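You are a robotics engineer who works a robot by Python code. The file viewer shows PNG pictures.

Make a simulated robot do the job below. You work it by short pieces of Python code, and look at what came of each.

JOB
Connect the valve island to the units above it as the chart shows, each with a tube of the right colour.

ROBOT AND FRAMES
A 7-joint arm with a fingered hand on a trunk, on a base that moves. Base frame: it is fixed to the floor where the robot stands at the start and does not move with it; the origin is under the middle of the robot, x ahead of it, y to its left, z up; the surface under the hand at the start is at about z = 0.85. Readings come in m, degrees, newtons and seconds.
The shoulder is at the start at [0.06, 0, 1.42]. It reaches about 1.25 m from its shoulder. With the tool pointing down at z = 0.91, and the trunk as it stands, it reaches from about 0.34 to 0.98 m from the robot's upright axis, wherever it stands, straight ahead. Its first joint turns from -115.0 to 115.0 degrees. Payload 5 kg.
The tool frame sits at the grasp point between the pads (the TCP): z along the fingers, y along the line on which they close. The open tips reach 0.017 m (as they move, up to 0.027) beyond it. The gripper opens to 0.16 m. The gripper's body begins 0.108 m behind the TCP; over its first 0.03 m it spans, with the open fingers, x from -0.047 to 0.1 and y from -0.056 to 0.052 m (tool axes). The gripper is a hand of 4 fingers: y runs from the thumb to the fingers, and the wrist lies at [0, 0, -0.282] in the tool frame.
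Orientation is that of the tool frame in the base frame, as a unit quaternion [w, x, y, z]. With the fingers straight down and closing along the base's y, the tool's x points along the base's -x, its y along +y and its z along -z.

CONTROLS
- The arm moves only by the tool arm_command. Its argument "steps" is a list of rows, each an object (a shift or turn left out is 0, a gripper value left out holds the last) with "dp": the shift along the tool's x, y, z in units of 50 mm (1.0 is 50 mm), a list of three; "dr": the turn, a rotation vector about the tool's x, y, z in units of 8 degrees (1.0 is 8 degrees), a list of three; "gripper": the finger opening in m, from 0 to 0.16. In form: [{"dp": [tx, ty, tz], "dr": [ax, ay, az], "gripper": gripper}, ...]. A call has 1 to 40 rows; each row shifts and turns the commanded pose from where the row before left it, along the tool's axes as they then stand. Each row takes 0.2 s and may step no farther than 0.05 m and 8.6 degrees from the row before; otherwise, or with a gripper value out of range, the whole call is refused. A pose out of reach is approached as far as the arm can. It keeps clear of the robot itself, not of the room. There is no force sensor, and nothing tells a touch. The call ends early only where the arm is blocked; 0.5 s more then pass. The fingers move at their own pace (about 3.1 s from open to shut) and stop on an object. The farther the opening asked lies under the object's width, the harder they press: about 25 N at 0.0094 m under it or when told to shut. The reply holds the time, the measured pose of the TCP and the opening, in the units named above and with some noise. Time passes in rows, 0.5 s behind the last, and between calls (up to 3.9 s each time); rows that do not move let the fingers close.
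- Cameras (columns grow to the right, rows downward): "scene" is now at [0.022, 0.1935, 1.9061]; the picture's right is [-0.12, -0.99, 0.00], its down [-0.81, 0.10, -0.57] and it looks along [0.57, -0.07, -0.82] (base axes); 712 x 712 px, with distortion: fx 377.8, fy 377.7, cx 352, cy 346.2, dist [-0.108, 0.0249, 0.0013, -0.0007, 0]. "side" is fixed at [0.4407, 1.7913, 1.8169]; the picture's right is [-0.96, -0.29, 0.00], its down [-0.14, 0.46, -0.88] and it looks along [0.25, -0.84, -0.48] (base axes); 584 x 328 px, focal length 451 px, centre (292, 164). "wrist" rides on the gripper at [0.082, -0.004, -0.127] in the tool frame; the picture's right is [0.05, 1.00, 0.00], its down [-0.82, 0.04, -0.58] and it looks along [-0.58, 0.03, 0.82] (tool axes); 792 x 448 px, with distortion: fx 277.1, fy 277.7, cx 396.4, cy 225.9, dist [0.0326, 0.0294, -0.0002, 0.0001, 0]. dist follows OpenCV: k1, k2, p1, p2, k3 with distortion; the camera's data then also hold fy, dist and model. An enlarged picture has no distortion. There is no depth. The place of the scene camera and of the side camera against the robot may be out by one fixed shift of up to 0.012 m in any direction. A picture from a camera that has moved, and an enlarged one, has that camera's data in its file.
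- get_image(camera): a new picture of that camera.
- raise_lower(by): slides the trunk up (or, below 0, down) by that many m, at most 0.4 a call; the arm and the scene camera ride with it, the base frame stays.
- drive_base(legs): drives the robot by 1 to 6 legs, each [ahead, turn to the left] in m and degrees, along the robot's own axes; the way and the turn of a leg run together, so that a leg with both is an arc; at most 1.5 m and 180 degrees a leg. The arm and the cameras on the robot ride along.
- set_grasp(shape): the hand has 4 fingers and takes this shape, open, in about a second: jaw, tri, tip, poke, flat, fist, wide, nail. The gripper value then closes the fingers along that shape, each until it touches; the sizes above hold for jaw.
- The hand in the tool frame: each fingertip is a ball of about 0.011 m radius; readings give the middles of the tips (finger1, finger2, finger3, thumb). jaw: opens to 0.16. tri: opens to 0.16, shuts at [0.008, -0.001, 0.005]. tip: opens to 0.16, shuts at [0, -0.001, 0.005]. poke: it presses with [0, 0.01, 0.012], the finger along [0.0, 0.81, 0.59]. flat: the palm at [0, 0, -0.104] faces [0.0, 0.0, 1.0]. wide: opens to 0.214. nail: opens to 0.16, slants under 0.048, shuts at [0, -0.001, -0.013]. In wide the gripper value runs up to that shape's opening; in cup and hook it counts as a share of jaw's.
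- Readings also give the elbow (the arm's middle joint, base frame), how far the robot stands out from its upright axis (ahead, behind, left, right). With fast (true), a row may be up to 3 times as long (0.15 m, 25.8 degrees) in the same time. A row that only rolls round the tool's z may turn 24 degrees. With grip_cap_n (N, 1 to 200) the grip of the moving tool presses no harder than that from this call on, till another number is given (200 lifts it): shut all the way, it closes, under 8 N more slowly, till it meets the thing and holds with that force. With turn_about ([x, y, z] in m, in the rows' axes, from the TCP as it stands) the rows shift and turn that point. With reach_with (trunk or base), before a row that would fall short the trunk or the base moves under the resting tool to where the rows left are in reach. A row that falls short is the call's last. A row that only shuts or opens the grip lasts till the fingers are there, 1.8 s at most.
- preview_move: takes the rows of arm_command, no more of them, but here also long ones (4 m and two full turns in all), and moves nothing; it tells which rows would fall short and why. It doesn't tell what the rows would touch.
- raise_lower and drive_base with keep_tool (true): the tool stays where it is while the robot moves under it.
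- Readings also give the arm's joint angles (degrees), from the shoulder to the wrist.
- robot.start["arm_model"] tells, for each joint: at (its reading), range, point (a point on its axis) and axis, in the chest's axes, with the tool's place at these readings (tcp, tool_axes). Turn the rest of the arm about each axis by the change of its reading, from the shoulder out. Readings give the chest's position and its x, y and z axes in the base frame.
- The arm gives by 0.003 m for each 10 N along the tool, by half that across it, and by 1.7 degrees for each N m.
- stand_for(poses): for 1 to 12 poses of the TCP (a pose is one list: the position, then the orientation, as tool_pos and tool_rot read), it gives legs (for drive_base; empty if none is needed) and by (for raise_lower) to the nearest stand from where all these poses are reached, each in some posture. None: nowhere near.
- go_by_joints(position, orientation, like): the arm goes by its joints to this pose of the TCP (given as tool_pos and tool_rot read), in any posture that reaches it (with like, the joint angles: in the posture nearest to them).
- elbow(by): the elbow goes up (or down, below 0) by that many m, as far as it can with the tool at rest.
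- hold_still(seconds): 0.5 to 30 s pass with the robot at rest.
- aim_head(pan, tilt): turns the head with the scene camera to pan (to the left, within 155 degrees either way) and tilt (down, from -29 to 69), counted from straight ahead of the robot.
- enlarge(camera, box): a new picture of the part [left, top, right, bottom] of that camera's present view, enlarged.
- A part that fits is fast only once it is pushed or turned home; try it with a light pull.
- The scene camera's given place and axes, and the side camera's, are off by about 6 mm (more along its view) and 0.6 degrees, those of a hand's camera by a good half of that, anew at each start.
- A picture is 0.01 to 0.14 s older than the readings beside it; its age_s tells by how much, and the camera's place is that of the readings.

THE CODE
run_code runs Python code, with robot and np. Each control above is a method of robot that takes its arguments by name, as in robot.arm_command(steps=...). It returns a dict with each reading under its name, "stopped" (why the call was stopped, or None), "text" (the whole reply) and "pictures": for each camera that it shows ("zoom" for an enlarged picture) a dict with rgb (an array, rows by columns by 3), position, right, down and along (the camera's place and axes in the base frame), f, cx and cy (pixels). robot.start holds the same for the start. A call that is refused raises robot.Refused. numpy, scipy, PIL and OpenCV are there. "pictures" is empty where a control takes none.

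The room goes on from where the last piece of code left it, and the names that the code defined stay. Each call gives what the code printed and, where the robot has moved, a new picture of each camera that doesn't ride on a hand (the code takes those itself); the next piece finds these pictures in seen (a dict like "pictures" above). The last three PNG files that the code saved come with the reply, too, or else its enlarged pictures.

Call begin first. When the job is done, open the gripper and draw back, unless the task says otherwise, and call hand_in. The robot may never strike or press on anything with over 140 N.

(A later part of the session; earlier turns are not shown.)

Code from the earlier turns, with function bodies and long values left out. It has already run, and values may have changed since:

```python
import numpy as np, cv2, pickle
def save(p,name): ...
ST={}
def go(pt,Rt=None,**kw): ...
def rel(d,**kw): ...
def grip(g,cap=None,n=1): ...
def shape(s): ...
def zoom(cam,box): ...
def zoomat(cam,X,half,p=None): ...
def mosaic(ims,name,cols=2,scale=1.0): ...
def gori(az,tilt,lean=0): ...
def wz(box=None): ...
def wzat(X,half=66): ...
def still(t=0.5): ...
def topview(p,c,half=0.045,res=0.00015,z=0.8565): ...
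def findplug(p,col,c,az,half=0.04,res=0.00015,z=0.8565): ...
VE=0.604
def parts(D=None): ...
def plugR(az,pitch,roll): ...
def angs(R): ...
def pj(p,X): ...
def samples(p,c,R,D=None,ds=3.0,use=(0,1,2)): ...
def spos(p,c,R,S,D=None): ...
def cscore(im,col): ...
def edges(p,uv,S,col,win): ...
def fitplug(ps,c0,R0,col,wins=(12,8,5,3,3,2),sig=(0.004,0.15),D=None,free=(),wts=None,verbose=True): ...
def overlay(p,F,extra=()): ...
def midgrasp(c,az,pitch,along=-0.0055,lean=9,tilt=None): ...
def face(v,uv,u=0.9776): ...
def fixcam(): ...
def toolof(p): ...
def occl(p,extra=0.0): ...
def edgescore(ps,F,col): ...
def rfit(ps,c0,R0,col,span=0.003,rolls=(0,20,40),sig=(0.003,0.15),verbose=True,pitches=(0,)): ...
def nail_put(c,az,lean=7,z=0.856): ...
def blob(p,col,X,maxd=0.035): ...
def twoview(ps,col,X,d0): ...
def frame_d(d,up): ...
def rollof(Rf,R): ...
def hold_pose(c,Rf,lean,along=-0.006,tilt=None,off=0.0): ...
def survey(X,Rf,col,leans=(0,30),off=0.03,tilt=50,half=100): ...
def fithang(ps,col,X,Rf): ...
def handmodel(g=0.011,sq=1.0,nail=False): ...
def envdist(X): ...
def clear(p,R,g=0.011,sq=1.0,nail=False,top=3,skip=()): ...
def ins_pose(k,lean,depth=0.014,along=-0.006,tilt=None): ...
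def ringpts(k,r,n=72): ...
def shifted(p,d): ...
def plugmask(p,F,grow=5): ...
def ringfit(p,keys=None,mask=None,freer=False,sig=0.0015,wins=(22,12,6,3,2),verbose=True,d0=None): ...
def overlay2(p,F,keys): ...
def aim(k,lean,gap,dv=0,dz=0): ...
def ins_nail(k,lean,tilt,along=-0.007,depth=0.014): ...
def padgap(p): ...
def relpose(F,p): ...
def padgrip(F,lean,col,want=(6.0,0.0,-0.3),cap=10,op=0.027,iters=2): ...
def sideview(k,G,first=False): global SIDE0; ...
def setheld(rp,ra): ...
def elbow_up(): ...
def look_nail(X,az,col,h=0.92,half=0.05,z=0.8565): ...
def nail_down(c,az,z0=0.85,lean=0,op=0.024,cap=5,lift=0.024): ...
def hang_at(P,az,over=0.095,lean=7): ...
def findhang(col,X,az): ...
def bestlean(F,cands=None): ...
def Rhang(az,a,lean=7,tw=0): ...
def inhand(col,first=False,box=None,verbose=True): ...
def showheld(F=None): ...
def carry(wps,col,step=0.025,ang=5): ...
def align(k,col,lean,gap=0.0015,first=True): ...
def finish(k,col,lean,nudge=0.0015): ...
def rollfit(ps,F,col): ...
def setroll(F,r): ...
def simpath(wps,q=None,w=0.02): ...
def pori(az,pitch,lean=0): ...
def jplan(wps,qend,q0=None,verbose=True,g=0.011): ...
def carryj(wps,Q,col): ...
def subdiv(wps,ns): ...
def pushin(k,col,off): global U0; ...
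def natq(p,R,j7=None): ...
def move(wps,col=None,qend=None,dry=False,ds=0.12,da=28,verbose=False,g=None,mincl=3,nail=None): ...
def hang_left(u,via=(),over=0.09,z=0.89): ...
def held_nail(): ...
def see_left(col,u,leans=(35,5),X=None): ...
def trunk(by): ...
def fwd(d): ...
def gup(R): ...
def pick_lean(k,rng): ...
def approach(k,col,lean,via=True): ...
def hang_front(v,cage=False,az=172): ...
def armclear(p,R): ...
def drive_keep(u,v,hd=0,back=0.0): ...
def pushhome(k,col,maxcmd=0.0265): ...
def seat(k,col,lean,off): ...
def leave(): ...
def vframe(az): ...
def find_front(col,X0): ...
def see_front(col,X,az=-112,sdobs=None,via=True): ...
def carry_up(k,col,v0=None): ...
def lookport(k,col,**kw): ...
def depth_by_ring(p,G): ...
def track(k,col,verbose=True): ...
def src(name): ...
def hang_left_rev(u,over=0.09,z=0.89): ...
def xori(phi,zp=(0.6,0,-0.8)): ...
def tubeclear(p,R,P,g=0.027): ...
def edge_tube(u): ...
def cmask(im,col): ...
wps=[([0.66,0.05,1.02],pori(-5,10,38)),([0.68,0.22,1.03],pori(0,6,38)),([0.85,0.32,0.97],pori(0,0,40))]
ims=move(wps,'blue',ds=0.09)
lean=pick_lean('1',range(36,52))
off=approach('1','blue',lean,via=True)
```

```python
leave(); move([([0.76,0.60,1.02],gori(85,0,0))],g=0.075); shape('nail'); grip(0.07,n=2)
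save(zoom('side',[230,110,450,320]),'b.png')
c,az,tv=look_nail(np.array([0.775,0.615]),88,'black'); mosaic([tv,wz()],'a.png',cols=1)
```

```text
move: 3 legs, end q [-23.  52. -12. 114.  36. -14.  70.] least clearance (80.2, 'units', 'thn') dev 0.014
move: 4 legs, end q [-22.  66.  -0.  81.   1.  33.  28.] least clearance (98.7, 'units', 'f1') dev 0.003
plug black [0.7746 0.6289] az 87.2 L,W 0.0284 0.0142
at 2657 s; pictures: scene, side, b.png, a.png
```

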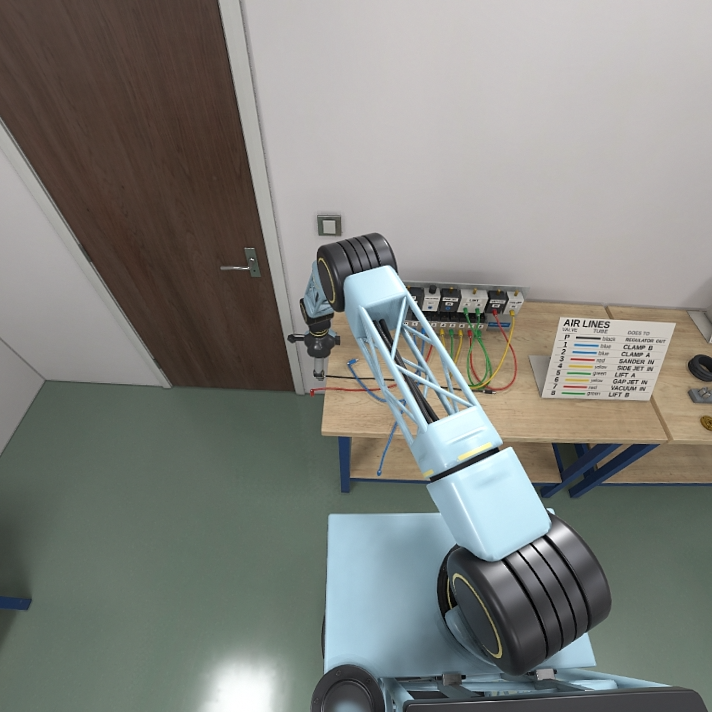

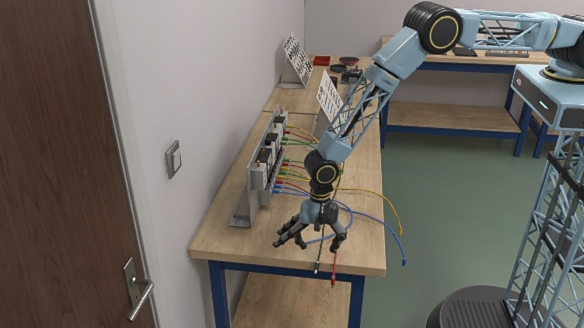

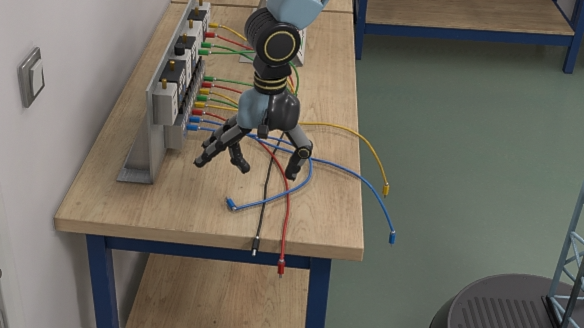

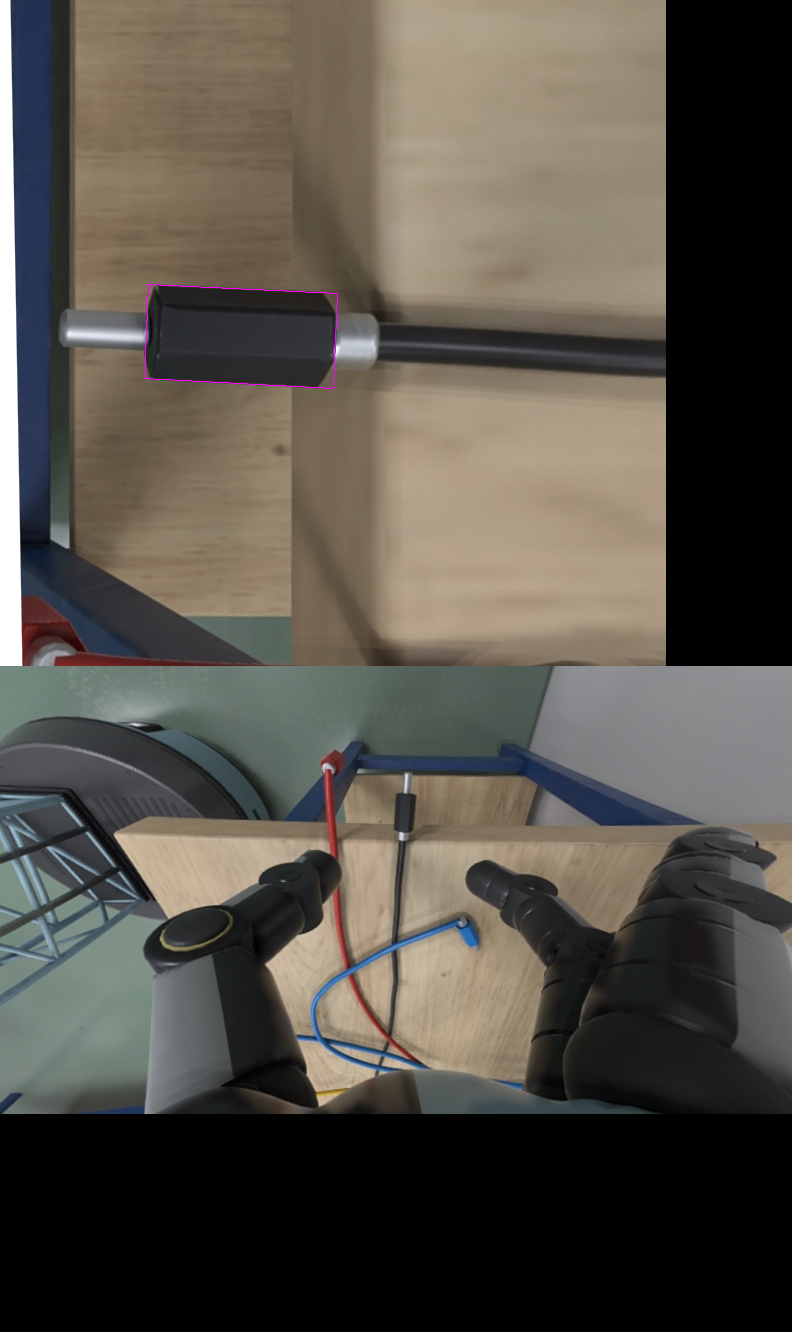

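```python
X=np.array([0.7746,0.627,0.851]); w1=occl(wzat(X,90),0.002)
go([0.735,0.60,0.915],gori(88,0,25),grip=0.07); still(); w2=occl(wzat(X,90),0.002)
F=fitplug([w1,w2],X,plugR(87,-5,0),'black',wins=(14,10,7,5,4,3),sig=(0.004,0.2)); mosaic([overlay(w1,F),overlay(w2,F)],'a.png',cols=1)
for tilt in (0,-10,-20):
    for ln in (0,7,12):
        R=gori(87,tilt,ln); p=F['c']+R[:,2]*0.0062; print(tilt,ln,clear(p,R,0.024,0,True,top=2))
```

```text
fit c [0.7749 0.6261 0.8467] az,pitch,roll [86.8 -8.2 -2.4] n 444 inl 0.91 rms 0.35
0 0 [(-6.3, 'top', 'f3'), (42.5, 'apron', 'f3')]
0 7 [(8.9, 'top', 'f3'), (55.8, 'apron', 'f3')]
0 12 [(9.9, 'top', 'th'), (63.6, 'apron', 'thm')]
-10 0 [(-1.2, 'top', 'f3'), (47.9, 'apron', 'f3')]
-10 7 [(11.3, 'top', 'th'), (61.2, 'apron', 'f3')]
-10 12 [(11.3, 'top', 'th'), (65.2, 'apron', 'thm')]
-20 0 [(3.5, 'top', 'f3'), (53.3, 'apron', 'f3')]
-20 7 [(12.5, 'top', 'f2'), (66.6, 'apron', 'f3')]
-20 12 [(12.6, 'top', 'th'), (66.6, 'apron', 'thm')]
at 2659 s; pictures: scene, side, a.png
```

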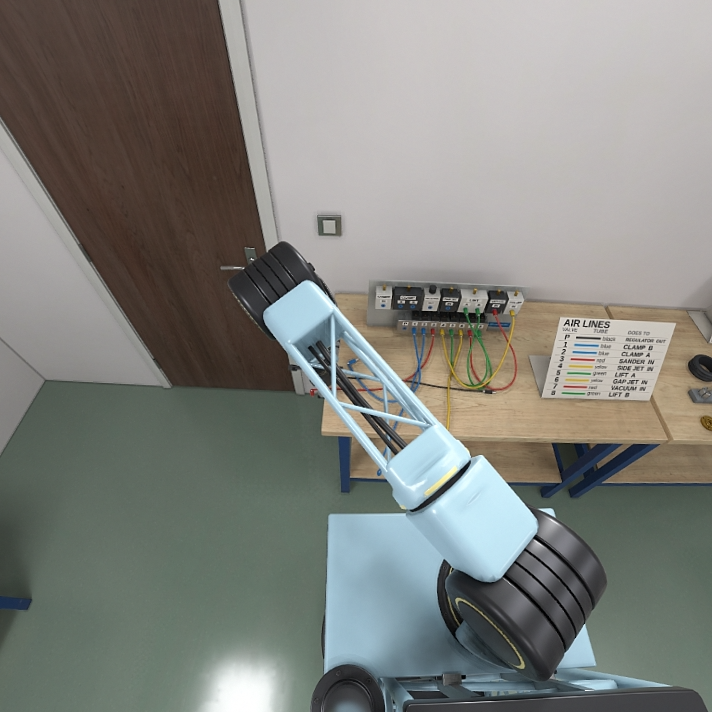

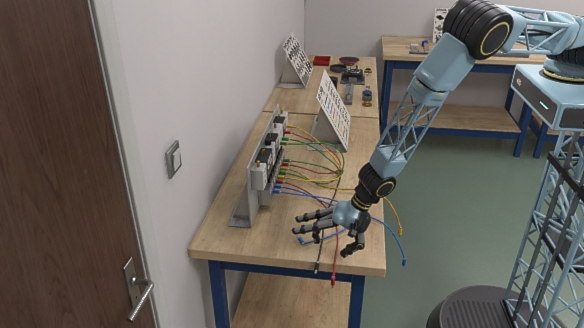

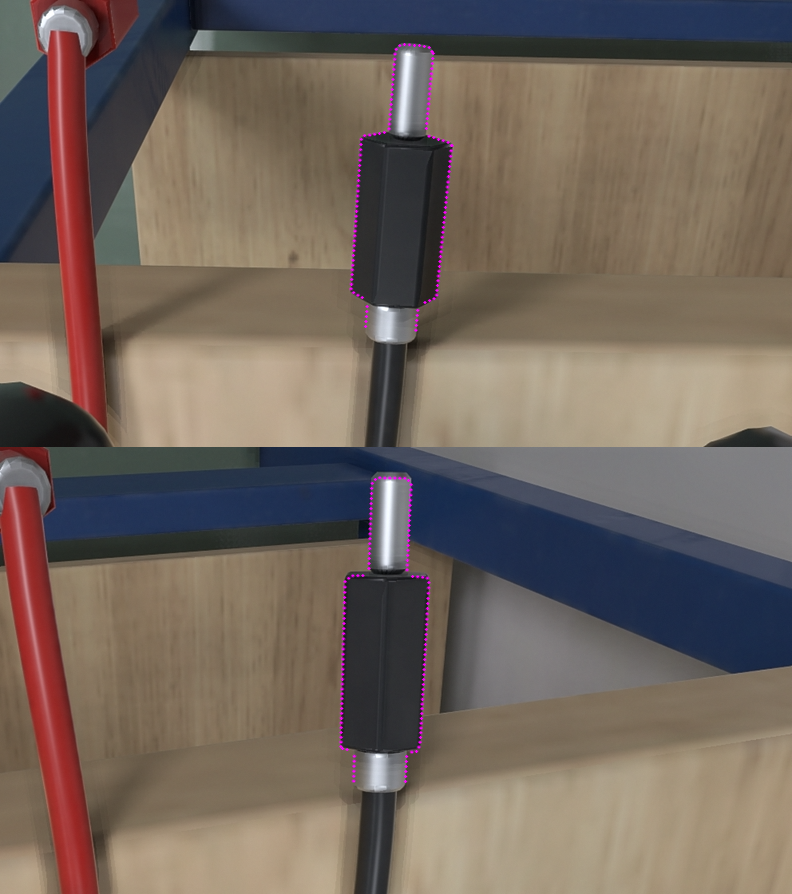

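```python
R=gori(87,-8,7); p=F['c']+R[:,2]*0.0062+R[:,1]*0.001
go(p-R[:,2]*0.04,R,grip=0.024,step=0.02); go(p-R[:,2]*0.012,R,step=0.01); go(p,R,step=0.004,soft=True); still(); a=wz([316,170,476,260])
grip(0.0,cap=5,n=2); still(); b=wz([316,170,476,260]); print(ST['r']['opening'])
rel([0,0.005,0.012],step=0.005,soft=True); still(); print(ST['r']['opening'],held_nail()); mosaic([a,b,wz()],'a.png',cols=1)
```

```text
0.0082
0.0071 True
at 2668 s; pictures: scene, side, a.png
```

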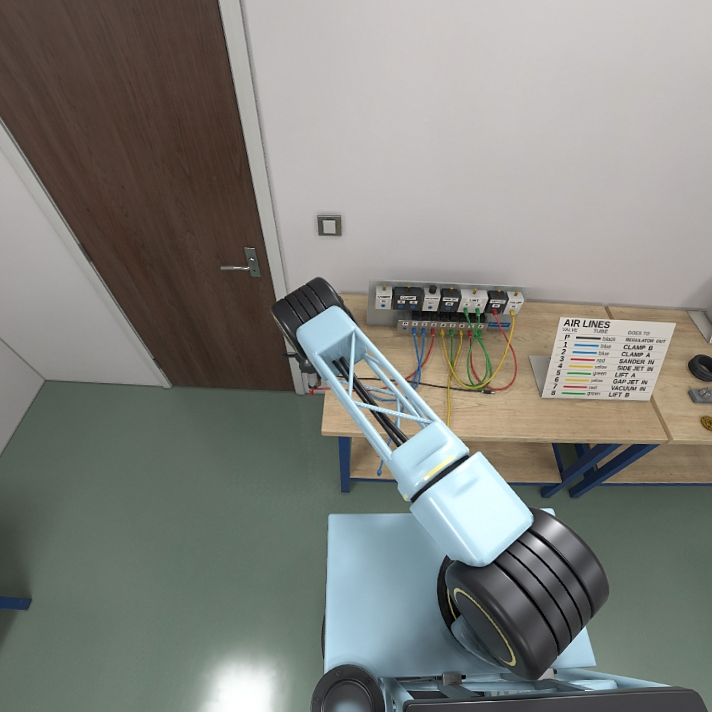

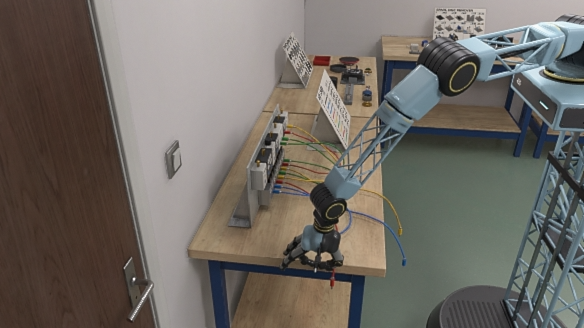

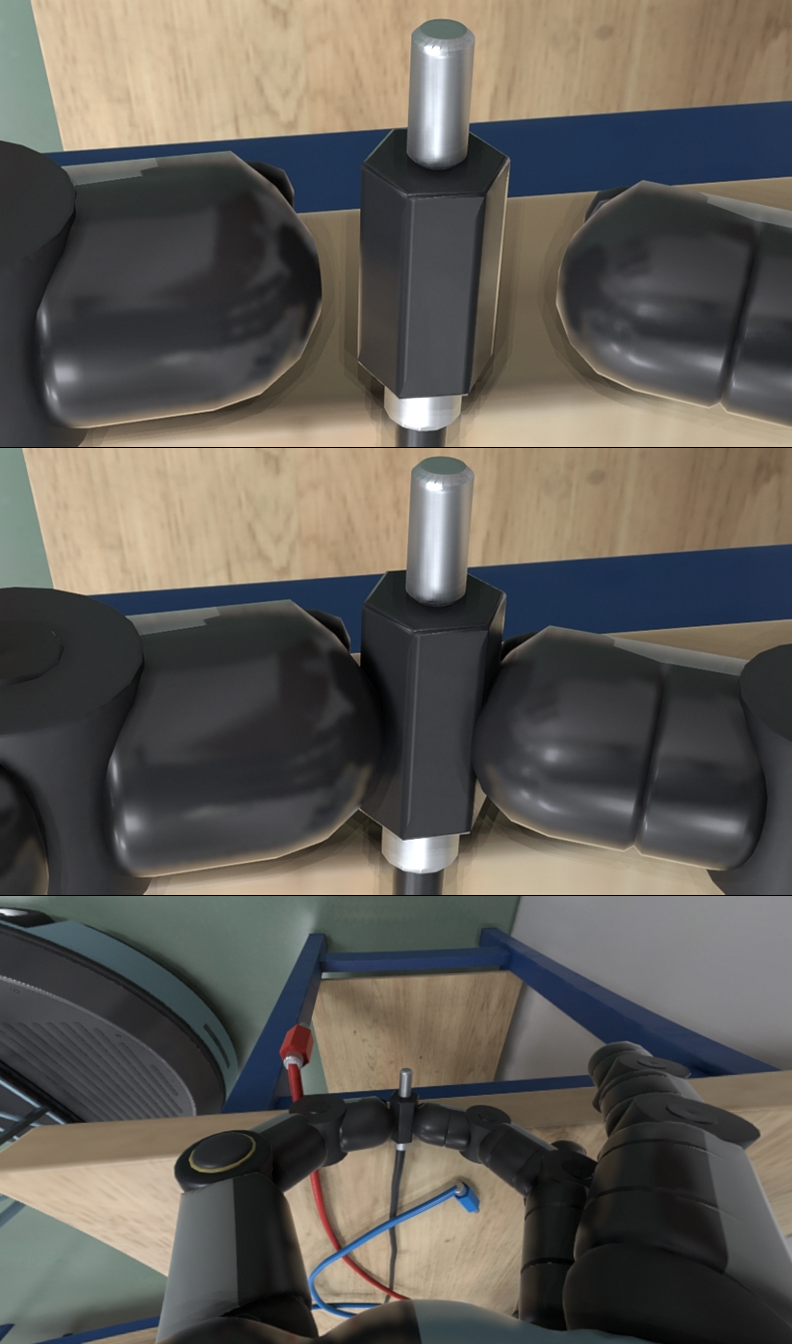

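```python
R=gori(85,-8,7); u=0.80
move([([0.785,0.66,0.858],R),([u,VE+0.094,0.85],R),([u,VE+0.087,0.822],R)],ds=0.03); still(0.5); a=wz(); print(ST['r']['opening']); save(zoom('side',[230,110,450,320]),'b.png'); mosaic([a],'a.png',cols=1)
```

```text
move: 5 legs, end q [-31.  95.  -4.  43. -10.  42.  47.] least clearance (2.2, 'top', 'f3') dev 0.001
Traceback (most recent call last):
  File "code239", line 2, in <module>
    move([([0.785,0.66,0.858],R),([u,VE+0.094,0.85],R),([u,VE+0.087,0.822],R)],ds=0.03); still(0.5); a=wz(); print(ST['r']['opening']); save(zoom('side',[230,110,450,320]),'b.png'); mosaic([a],'a.png',cols=1)
    ~~~~^^^^^^^^^^^^^^^^^^^^^^^^^^^^^^^^^^^^^^^^^^^^^^^^^^^^^^^^^^^^^^^^^^^^^^^^^^^^^^^
Short
at 2668 s; pictures: none, as the robot has not moved
```

```python
move([([0.785,0.66,0.860],R),([u,VE+0.094,0.85],R),([u,VE+0.087,0.822],R)],ds=0.03,mincl=1); still(0.5); a=wz(); print(ST['r']['opening']); save(zoom('side',[230,110,450,320]),'b.png'); mosaic([a],'a.png',cols=1)
```

```text
move: 5 legs, end q [-31.  95.  -4.  43. -10.  42.  47.] least clearance (2.4, 'top', 'f3') dev 0.001
0.0062
at 2676 s; pictures: scene, side, b.png, a.png
```

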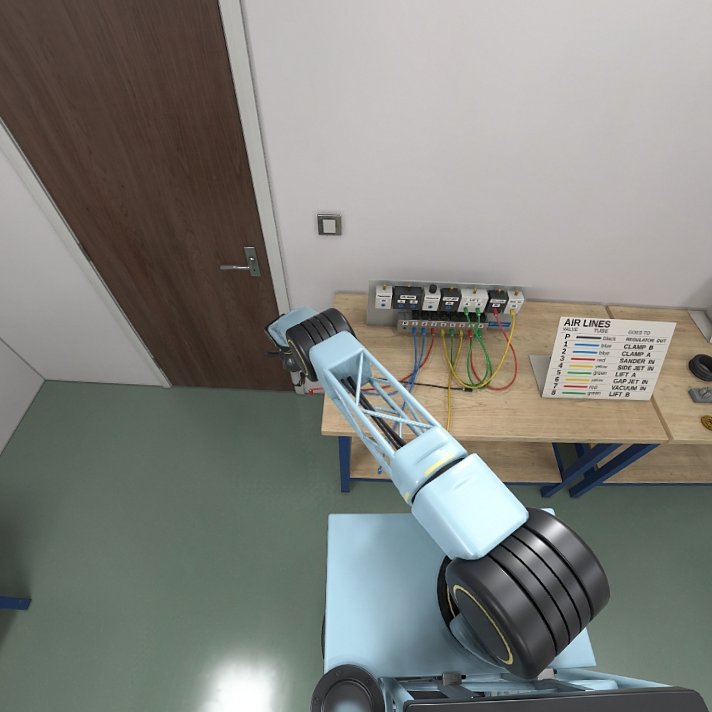

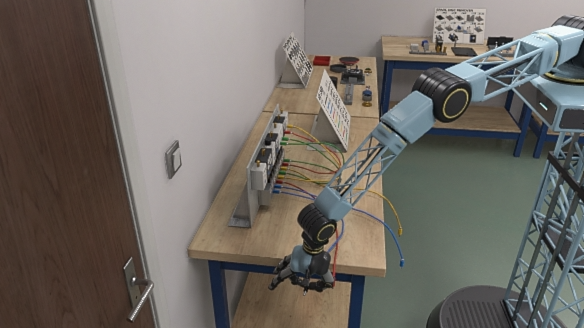

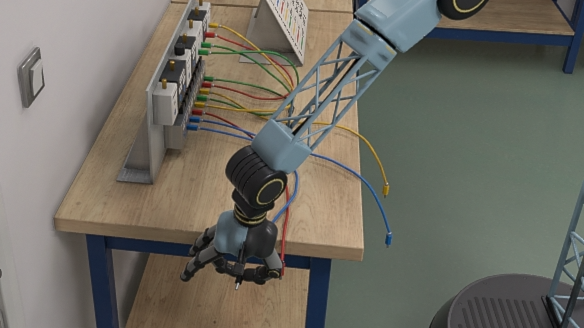

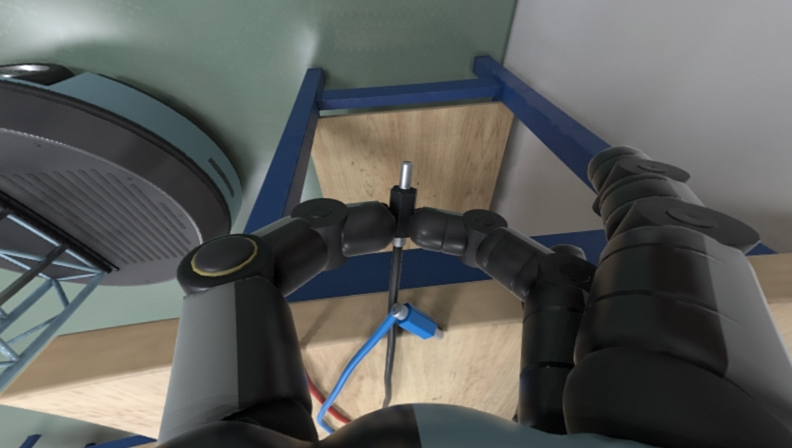

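```python
grip(0.012); grip(0.036); rel([0,0.01,0.09],step=0.012,soft=True); still(1.0); a=wz()
move([([0.74,0.68,1.02],gori(85,10,10))],g=0.04); shape('tip'); grip(0.075,n=2)
mosaic([a,wz()],'a.png',cols=1); save(zoom('side',[250,170,420,320]),'b.png')
```

```text
move: 2 legs, end q [-24.  63.   3.  90.   2.  13.  30.] least clearance (99,) dev 0.004
at 2688 s; pictures: scene, side, a.png, b.png
```

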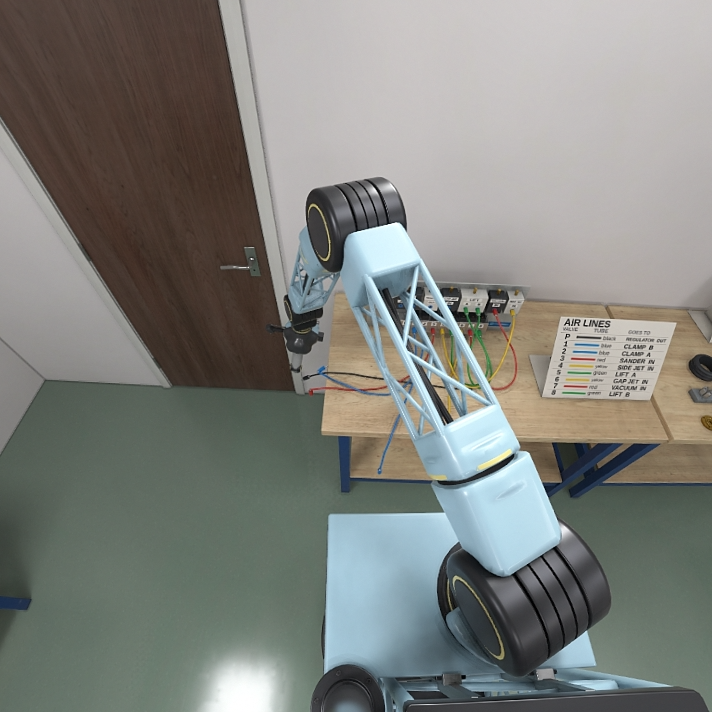

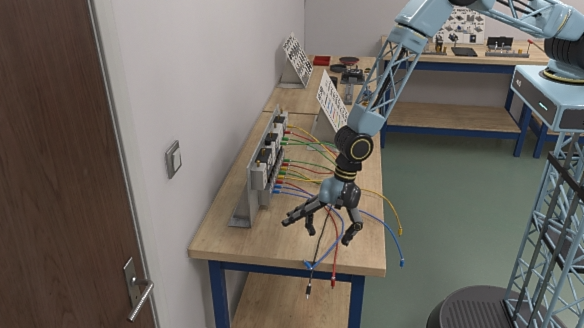

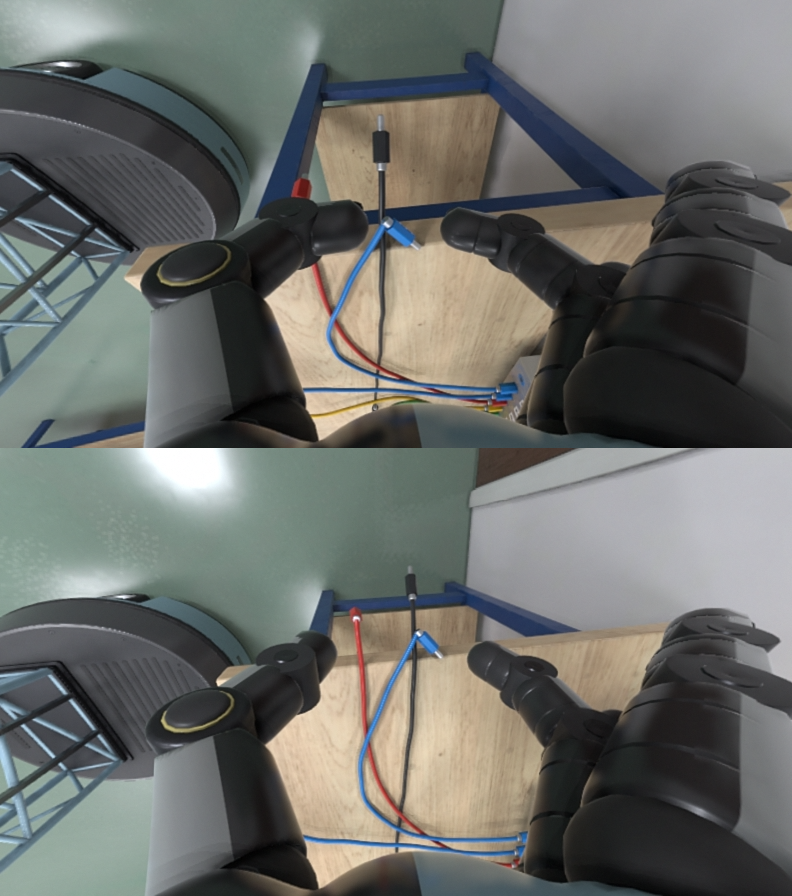

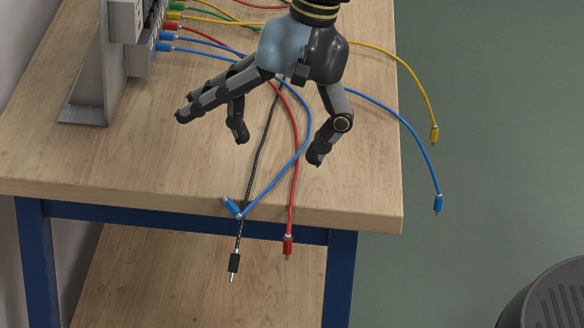

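```python
shape('nail'); grip(0.07,n=2)
go([0.80,0.60,0.93],gori(88,0,0),grip=0.07); still(); X=np.array([0.812,0.603,0.858]); w1=occl(wzat(X,110),0.002)
c,az,tv=findplug(w1,'blue',X[:2],-35,half=0.05); mosaic([tv,w1],'a.png',cols=1)
```

```text
plug blue [0.8012 0.6256] az -50.7 L,W 0.0265 0.0137
at 2694 s; pictures: scene, side, a.png
```

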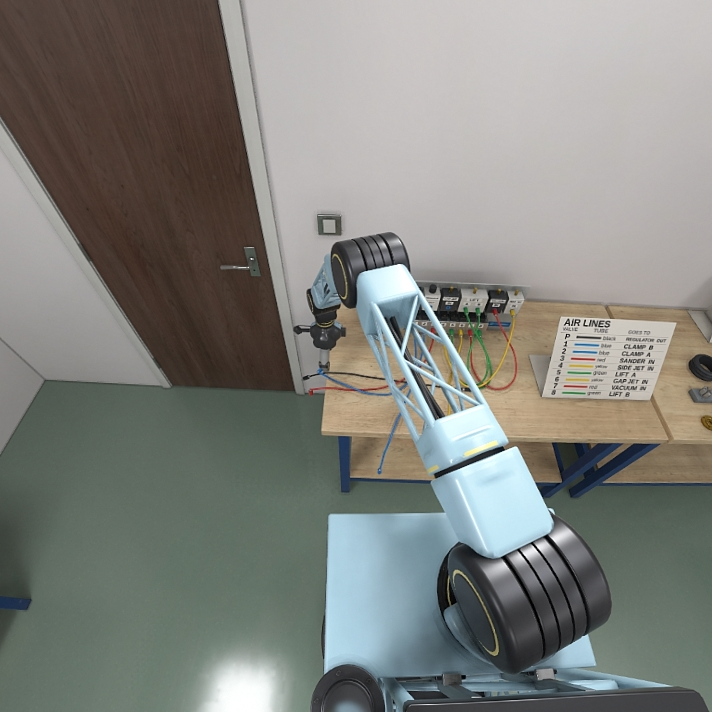

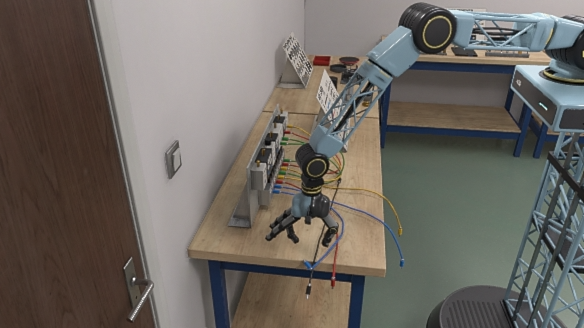

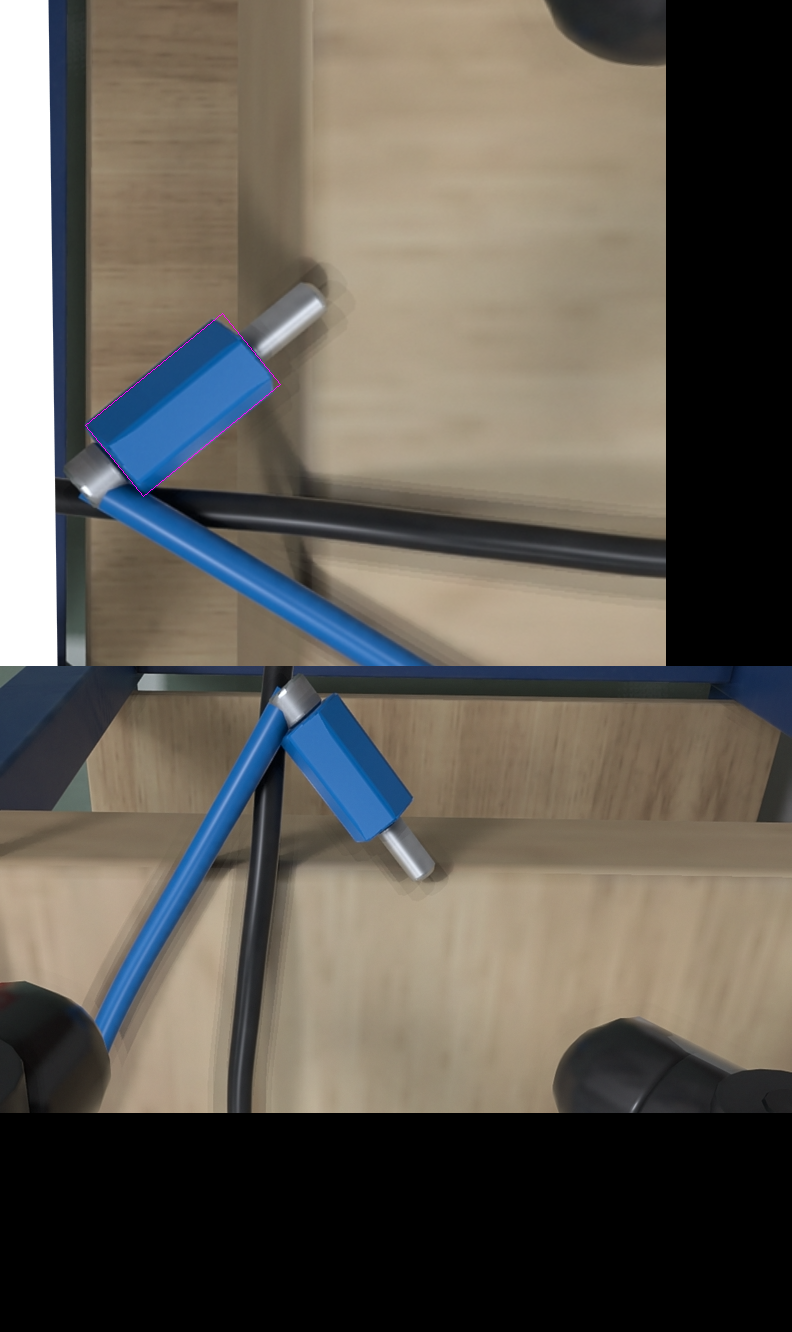

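```python
move([([0.70,0.41,0.95],gori(88,0,0))],g=0.07); still(); X=np.array([0.70,0.41,0.853]); w1=wzat(X,200)
tv=topview(w1,X[:2],0.10,0.00025,0.854).copy()
for k in range(-4,5):
    cv2.line(tv,(400+k*80,0),(400+k*80,12),(255,255,255),1); cv2.line(tv,(0,400+k*80),(12,400+k*80),(255,255,255),1)
cv2.drawMarker(tv,(400,400),(255,0,255),cv2.MARKER_CROSS,15); save(tv,'a.png')
```

```text
move: 2 legs, end q [-8. 66.  0. 97. -0. 17. 13.] least clearance (80.8, 'top', 'th') dev 0.003
at 2697 s; pictures: scene, side, a.png
```

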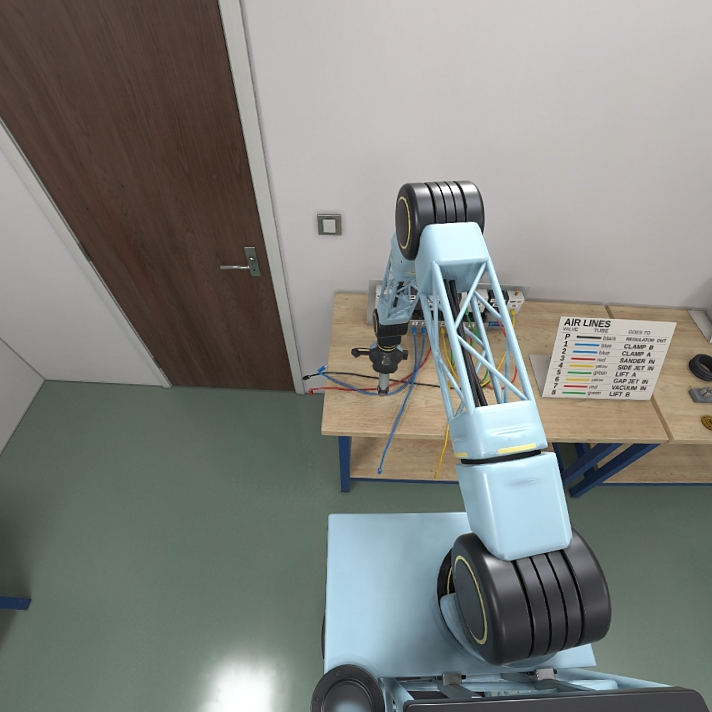

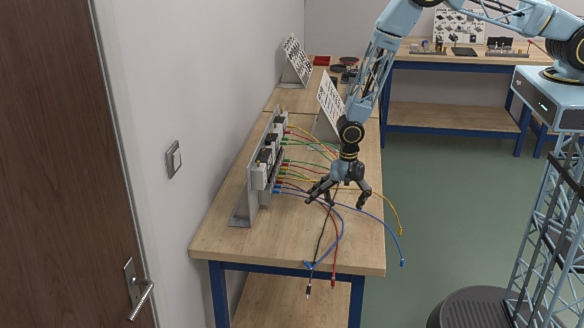

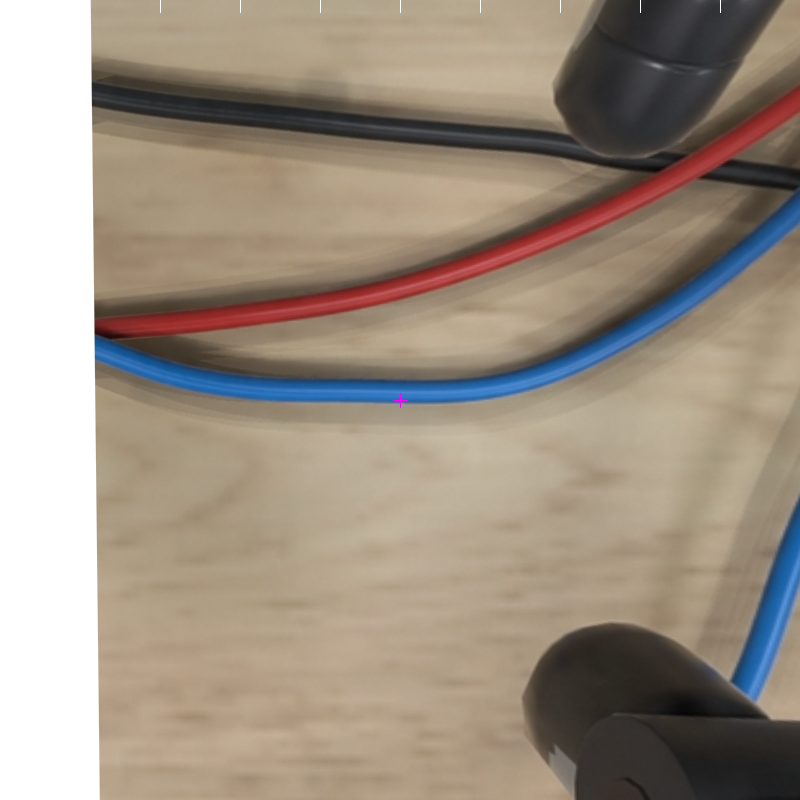

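```python
a=nail_down(np.array([0.7005,0.388]),98,lean=5,op=0.016,lift=0.04); mosaic([a,wz()],'a.png',cols=1); save(zoom('side',[250,170,420,320]),'b.png')
```

```text
nail hold: opening 0.0001 tips apart 22.1
at 2704 s; pictures: scene, side, a.png, b.png
```

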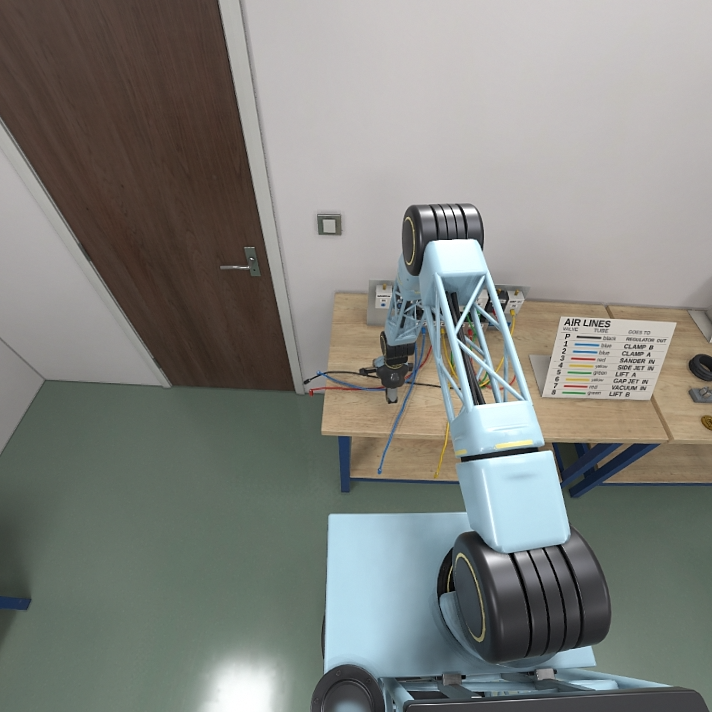

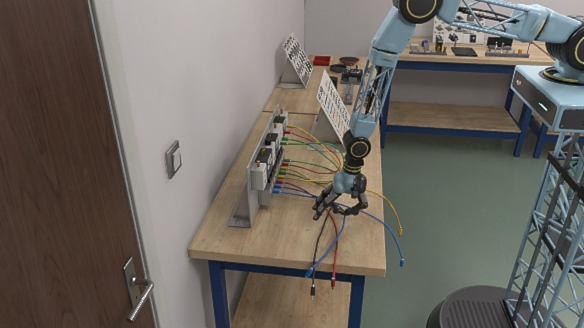

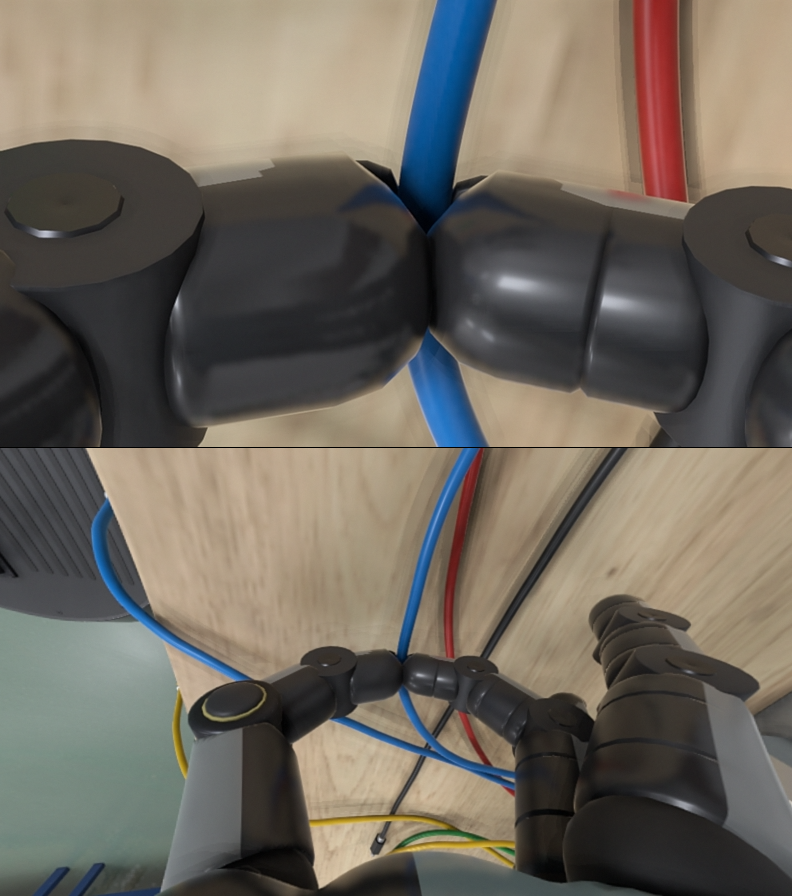

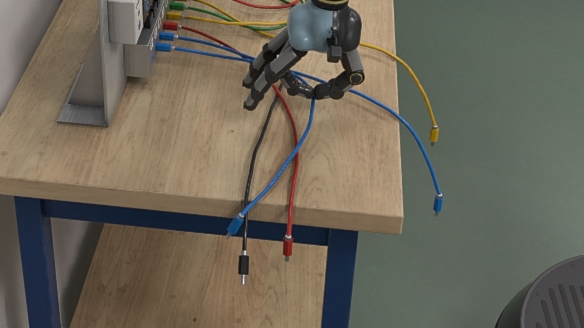

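```python
move([([0.69,0.40,1.0],gori(105,0,3)),([0.64,0.44,1.04],gori(125,0,0))],ds=0.06); still(0.5); save(zoom('side',[250,170,420,320]),'b.png'); a=wz()
move([([0.55,0.48,1.0],gori(145,0,0)),([0.485,0.50,0.91],gori(155,0,0))],ds=0.06); still(0.5); mosaic([a,wz()],'a.png',cols=1); save(zoom('side',[280,170,450,320]),'c.png')
```

```text
move: 4 legs, end q [-12.  54.   0. 110.  -1.  16. -19.] least clearance (41.1, 'top', 'f1') dev 0.001
move: 4 legs, end q [-24.  66.  -0. 119.  -2.  -6. -36.] least clearance (44.6, 'top', 'f3') dev 0.002
at 2714 s; pictures: scene, side, b.png, a.png, c.png
```

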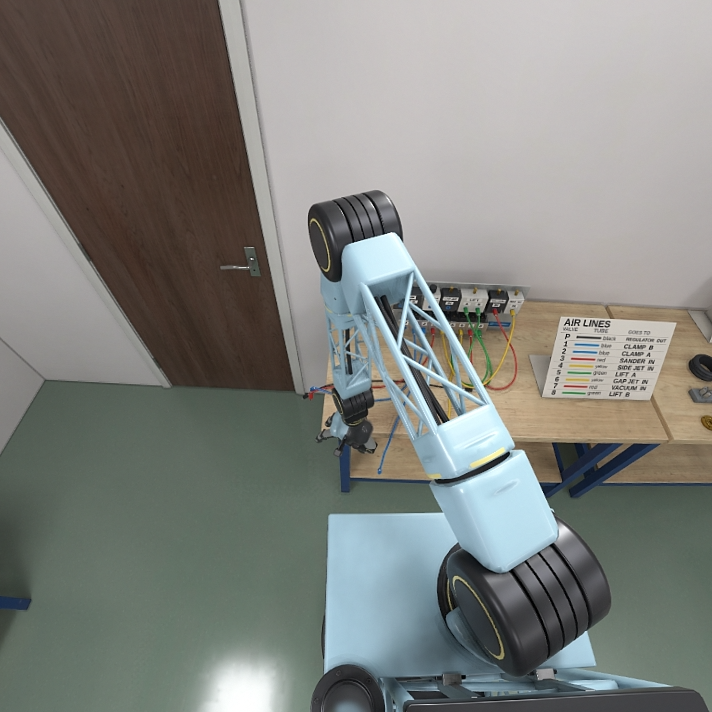

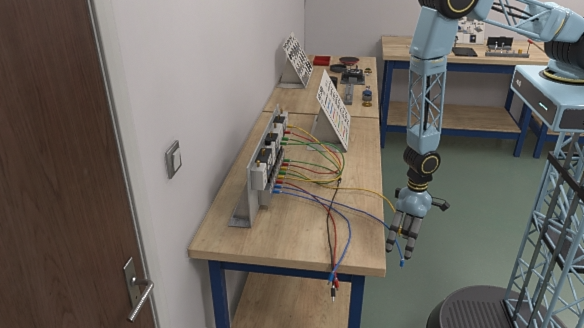

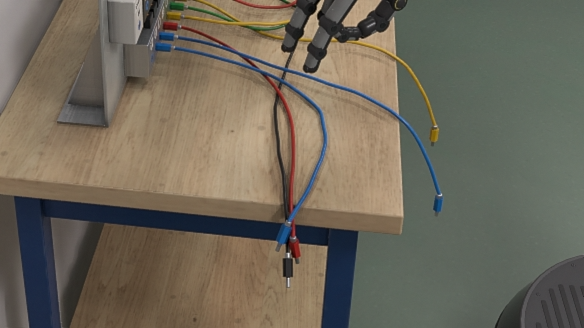

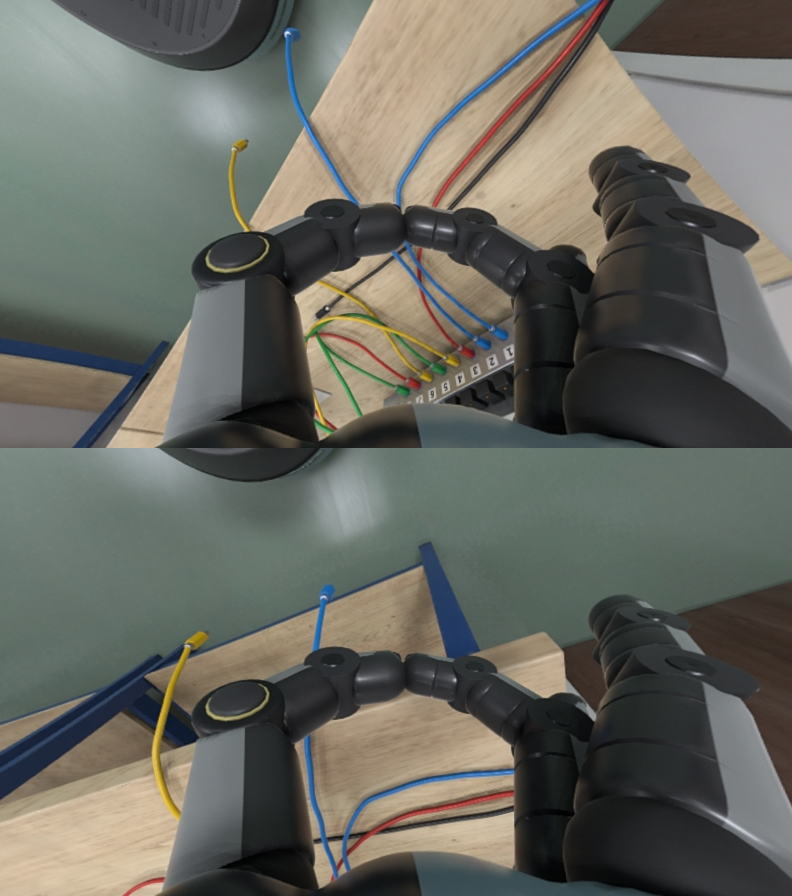

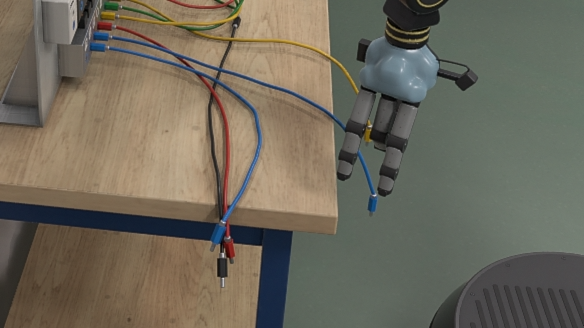

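```python
grip(0.07,n=2); move([([0.56,0.54,0.98],gori(120,0,0)),([0.73,0.60,0.93],gori(85,0,0))],g=0.07); still(); X=np.array([0.73,0.635,0.84]); w1=occl(wzat(X,120),0.002)
sd=zoomat('side',X,28); mosaic([w1,sd],'a.png',cols=1)
tv=topview(wz(),np.array([0.71,0.56]),0.10,0.00025,0.854).copy(); cv2.drawMarker(tv,(400,400),(255,0,255),cv2.MARKER_CROSS,15); save(tv,'b.png')
```

```text
move: 4 legs, end q [-23.  73.  -1.  81.   2.  27.  29.] least clearance (68.2, 'top', 'f3') dev 0.002
at 2721 s; pictures: scene, side, a.png, b.png
```

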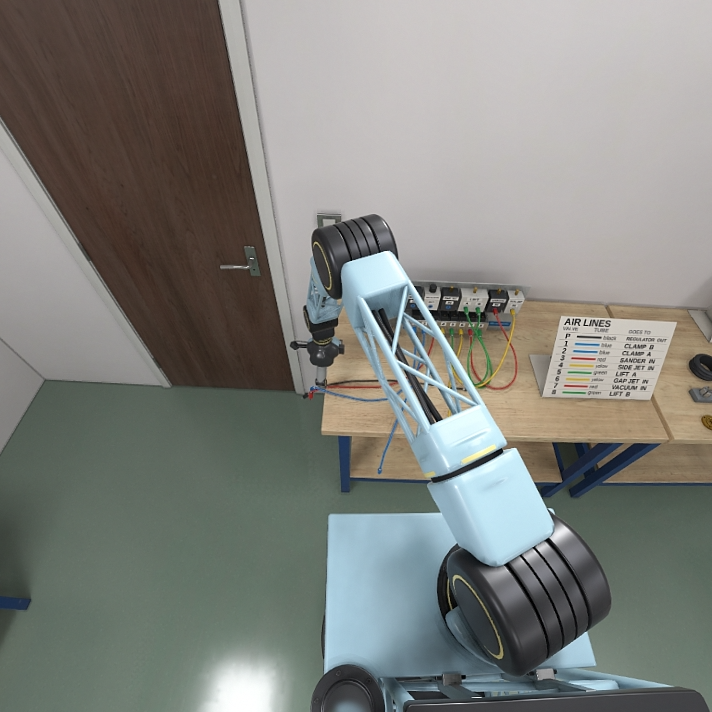

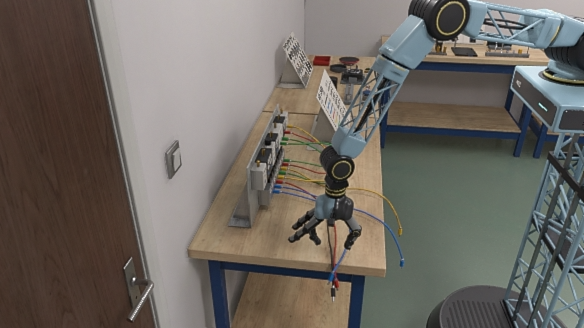

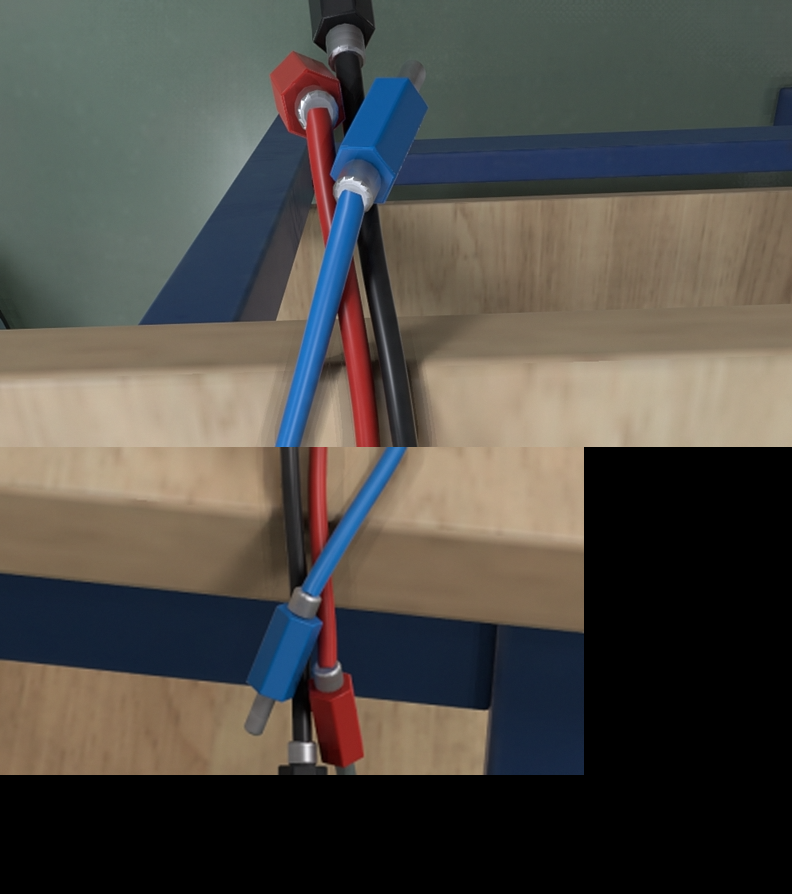

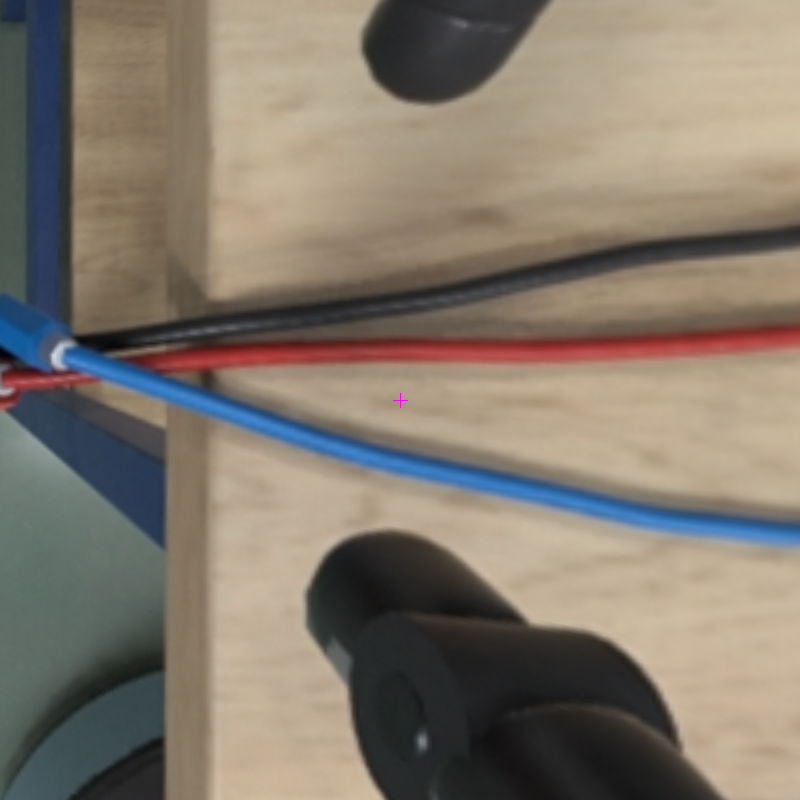

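```python
go([0.755,0.625,0.915],gori(70,0,-22),grip=0.07); still(); X=np.array([0.733,0.655,0.832]); w2=occl(wzat(X,120),0.002)
r=twoview([w1,w2],'blue',X,plugR(62,-35,0)[:,0]); Fb=fithang([w1,w2],'blue',X,plugR(62,-35,0)); mosaic([overlay(w1,Fb),overlay(w2,Fb)],'a.png',cols=1)
```

```text
twoview c [0.7284 0.6534 0.8355] [0.0003, 0.0003] d [ 0.2729  0.3657 -0.8898]
twoview c [0.7284 0.6534 0.8355] [0.0003, 0.0003] d [ 0.2729  0.3657 -0.8898]
hang c [0.727  0.6506 0.8351] az,pitch [ 51.9 -60. ] roll 24.2 n 230 198 [(24, 0.28), (24, 0.28), (24, 0.28), (24, 0.28)]
at 2723 s; pictures: scene, side, a.png
```

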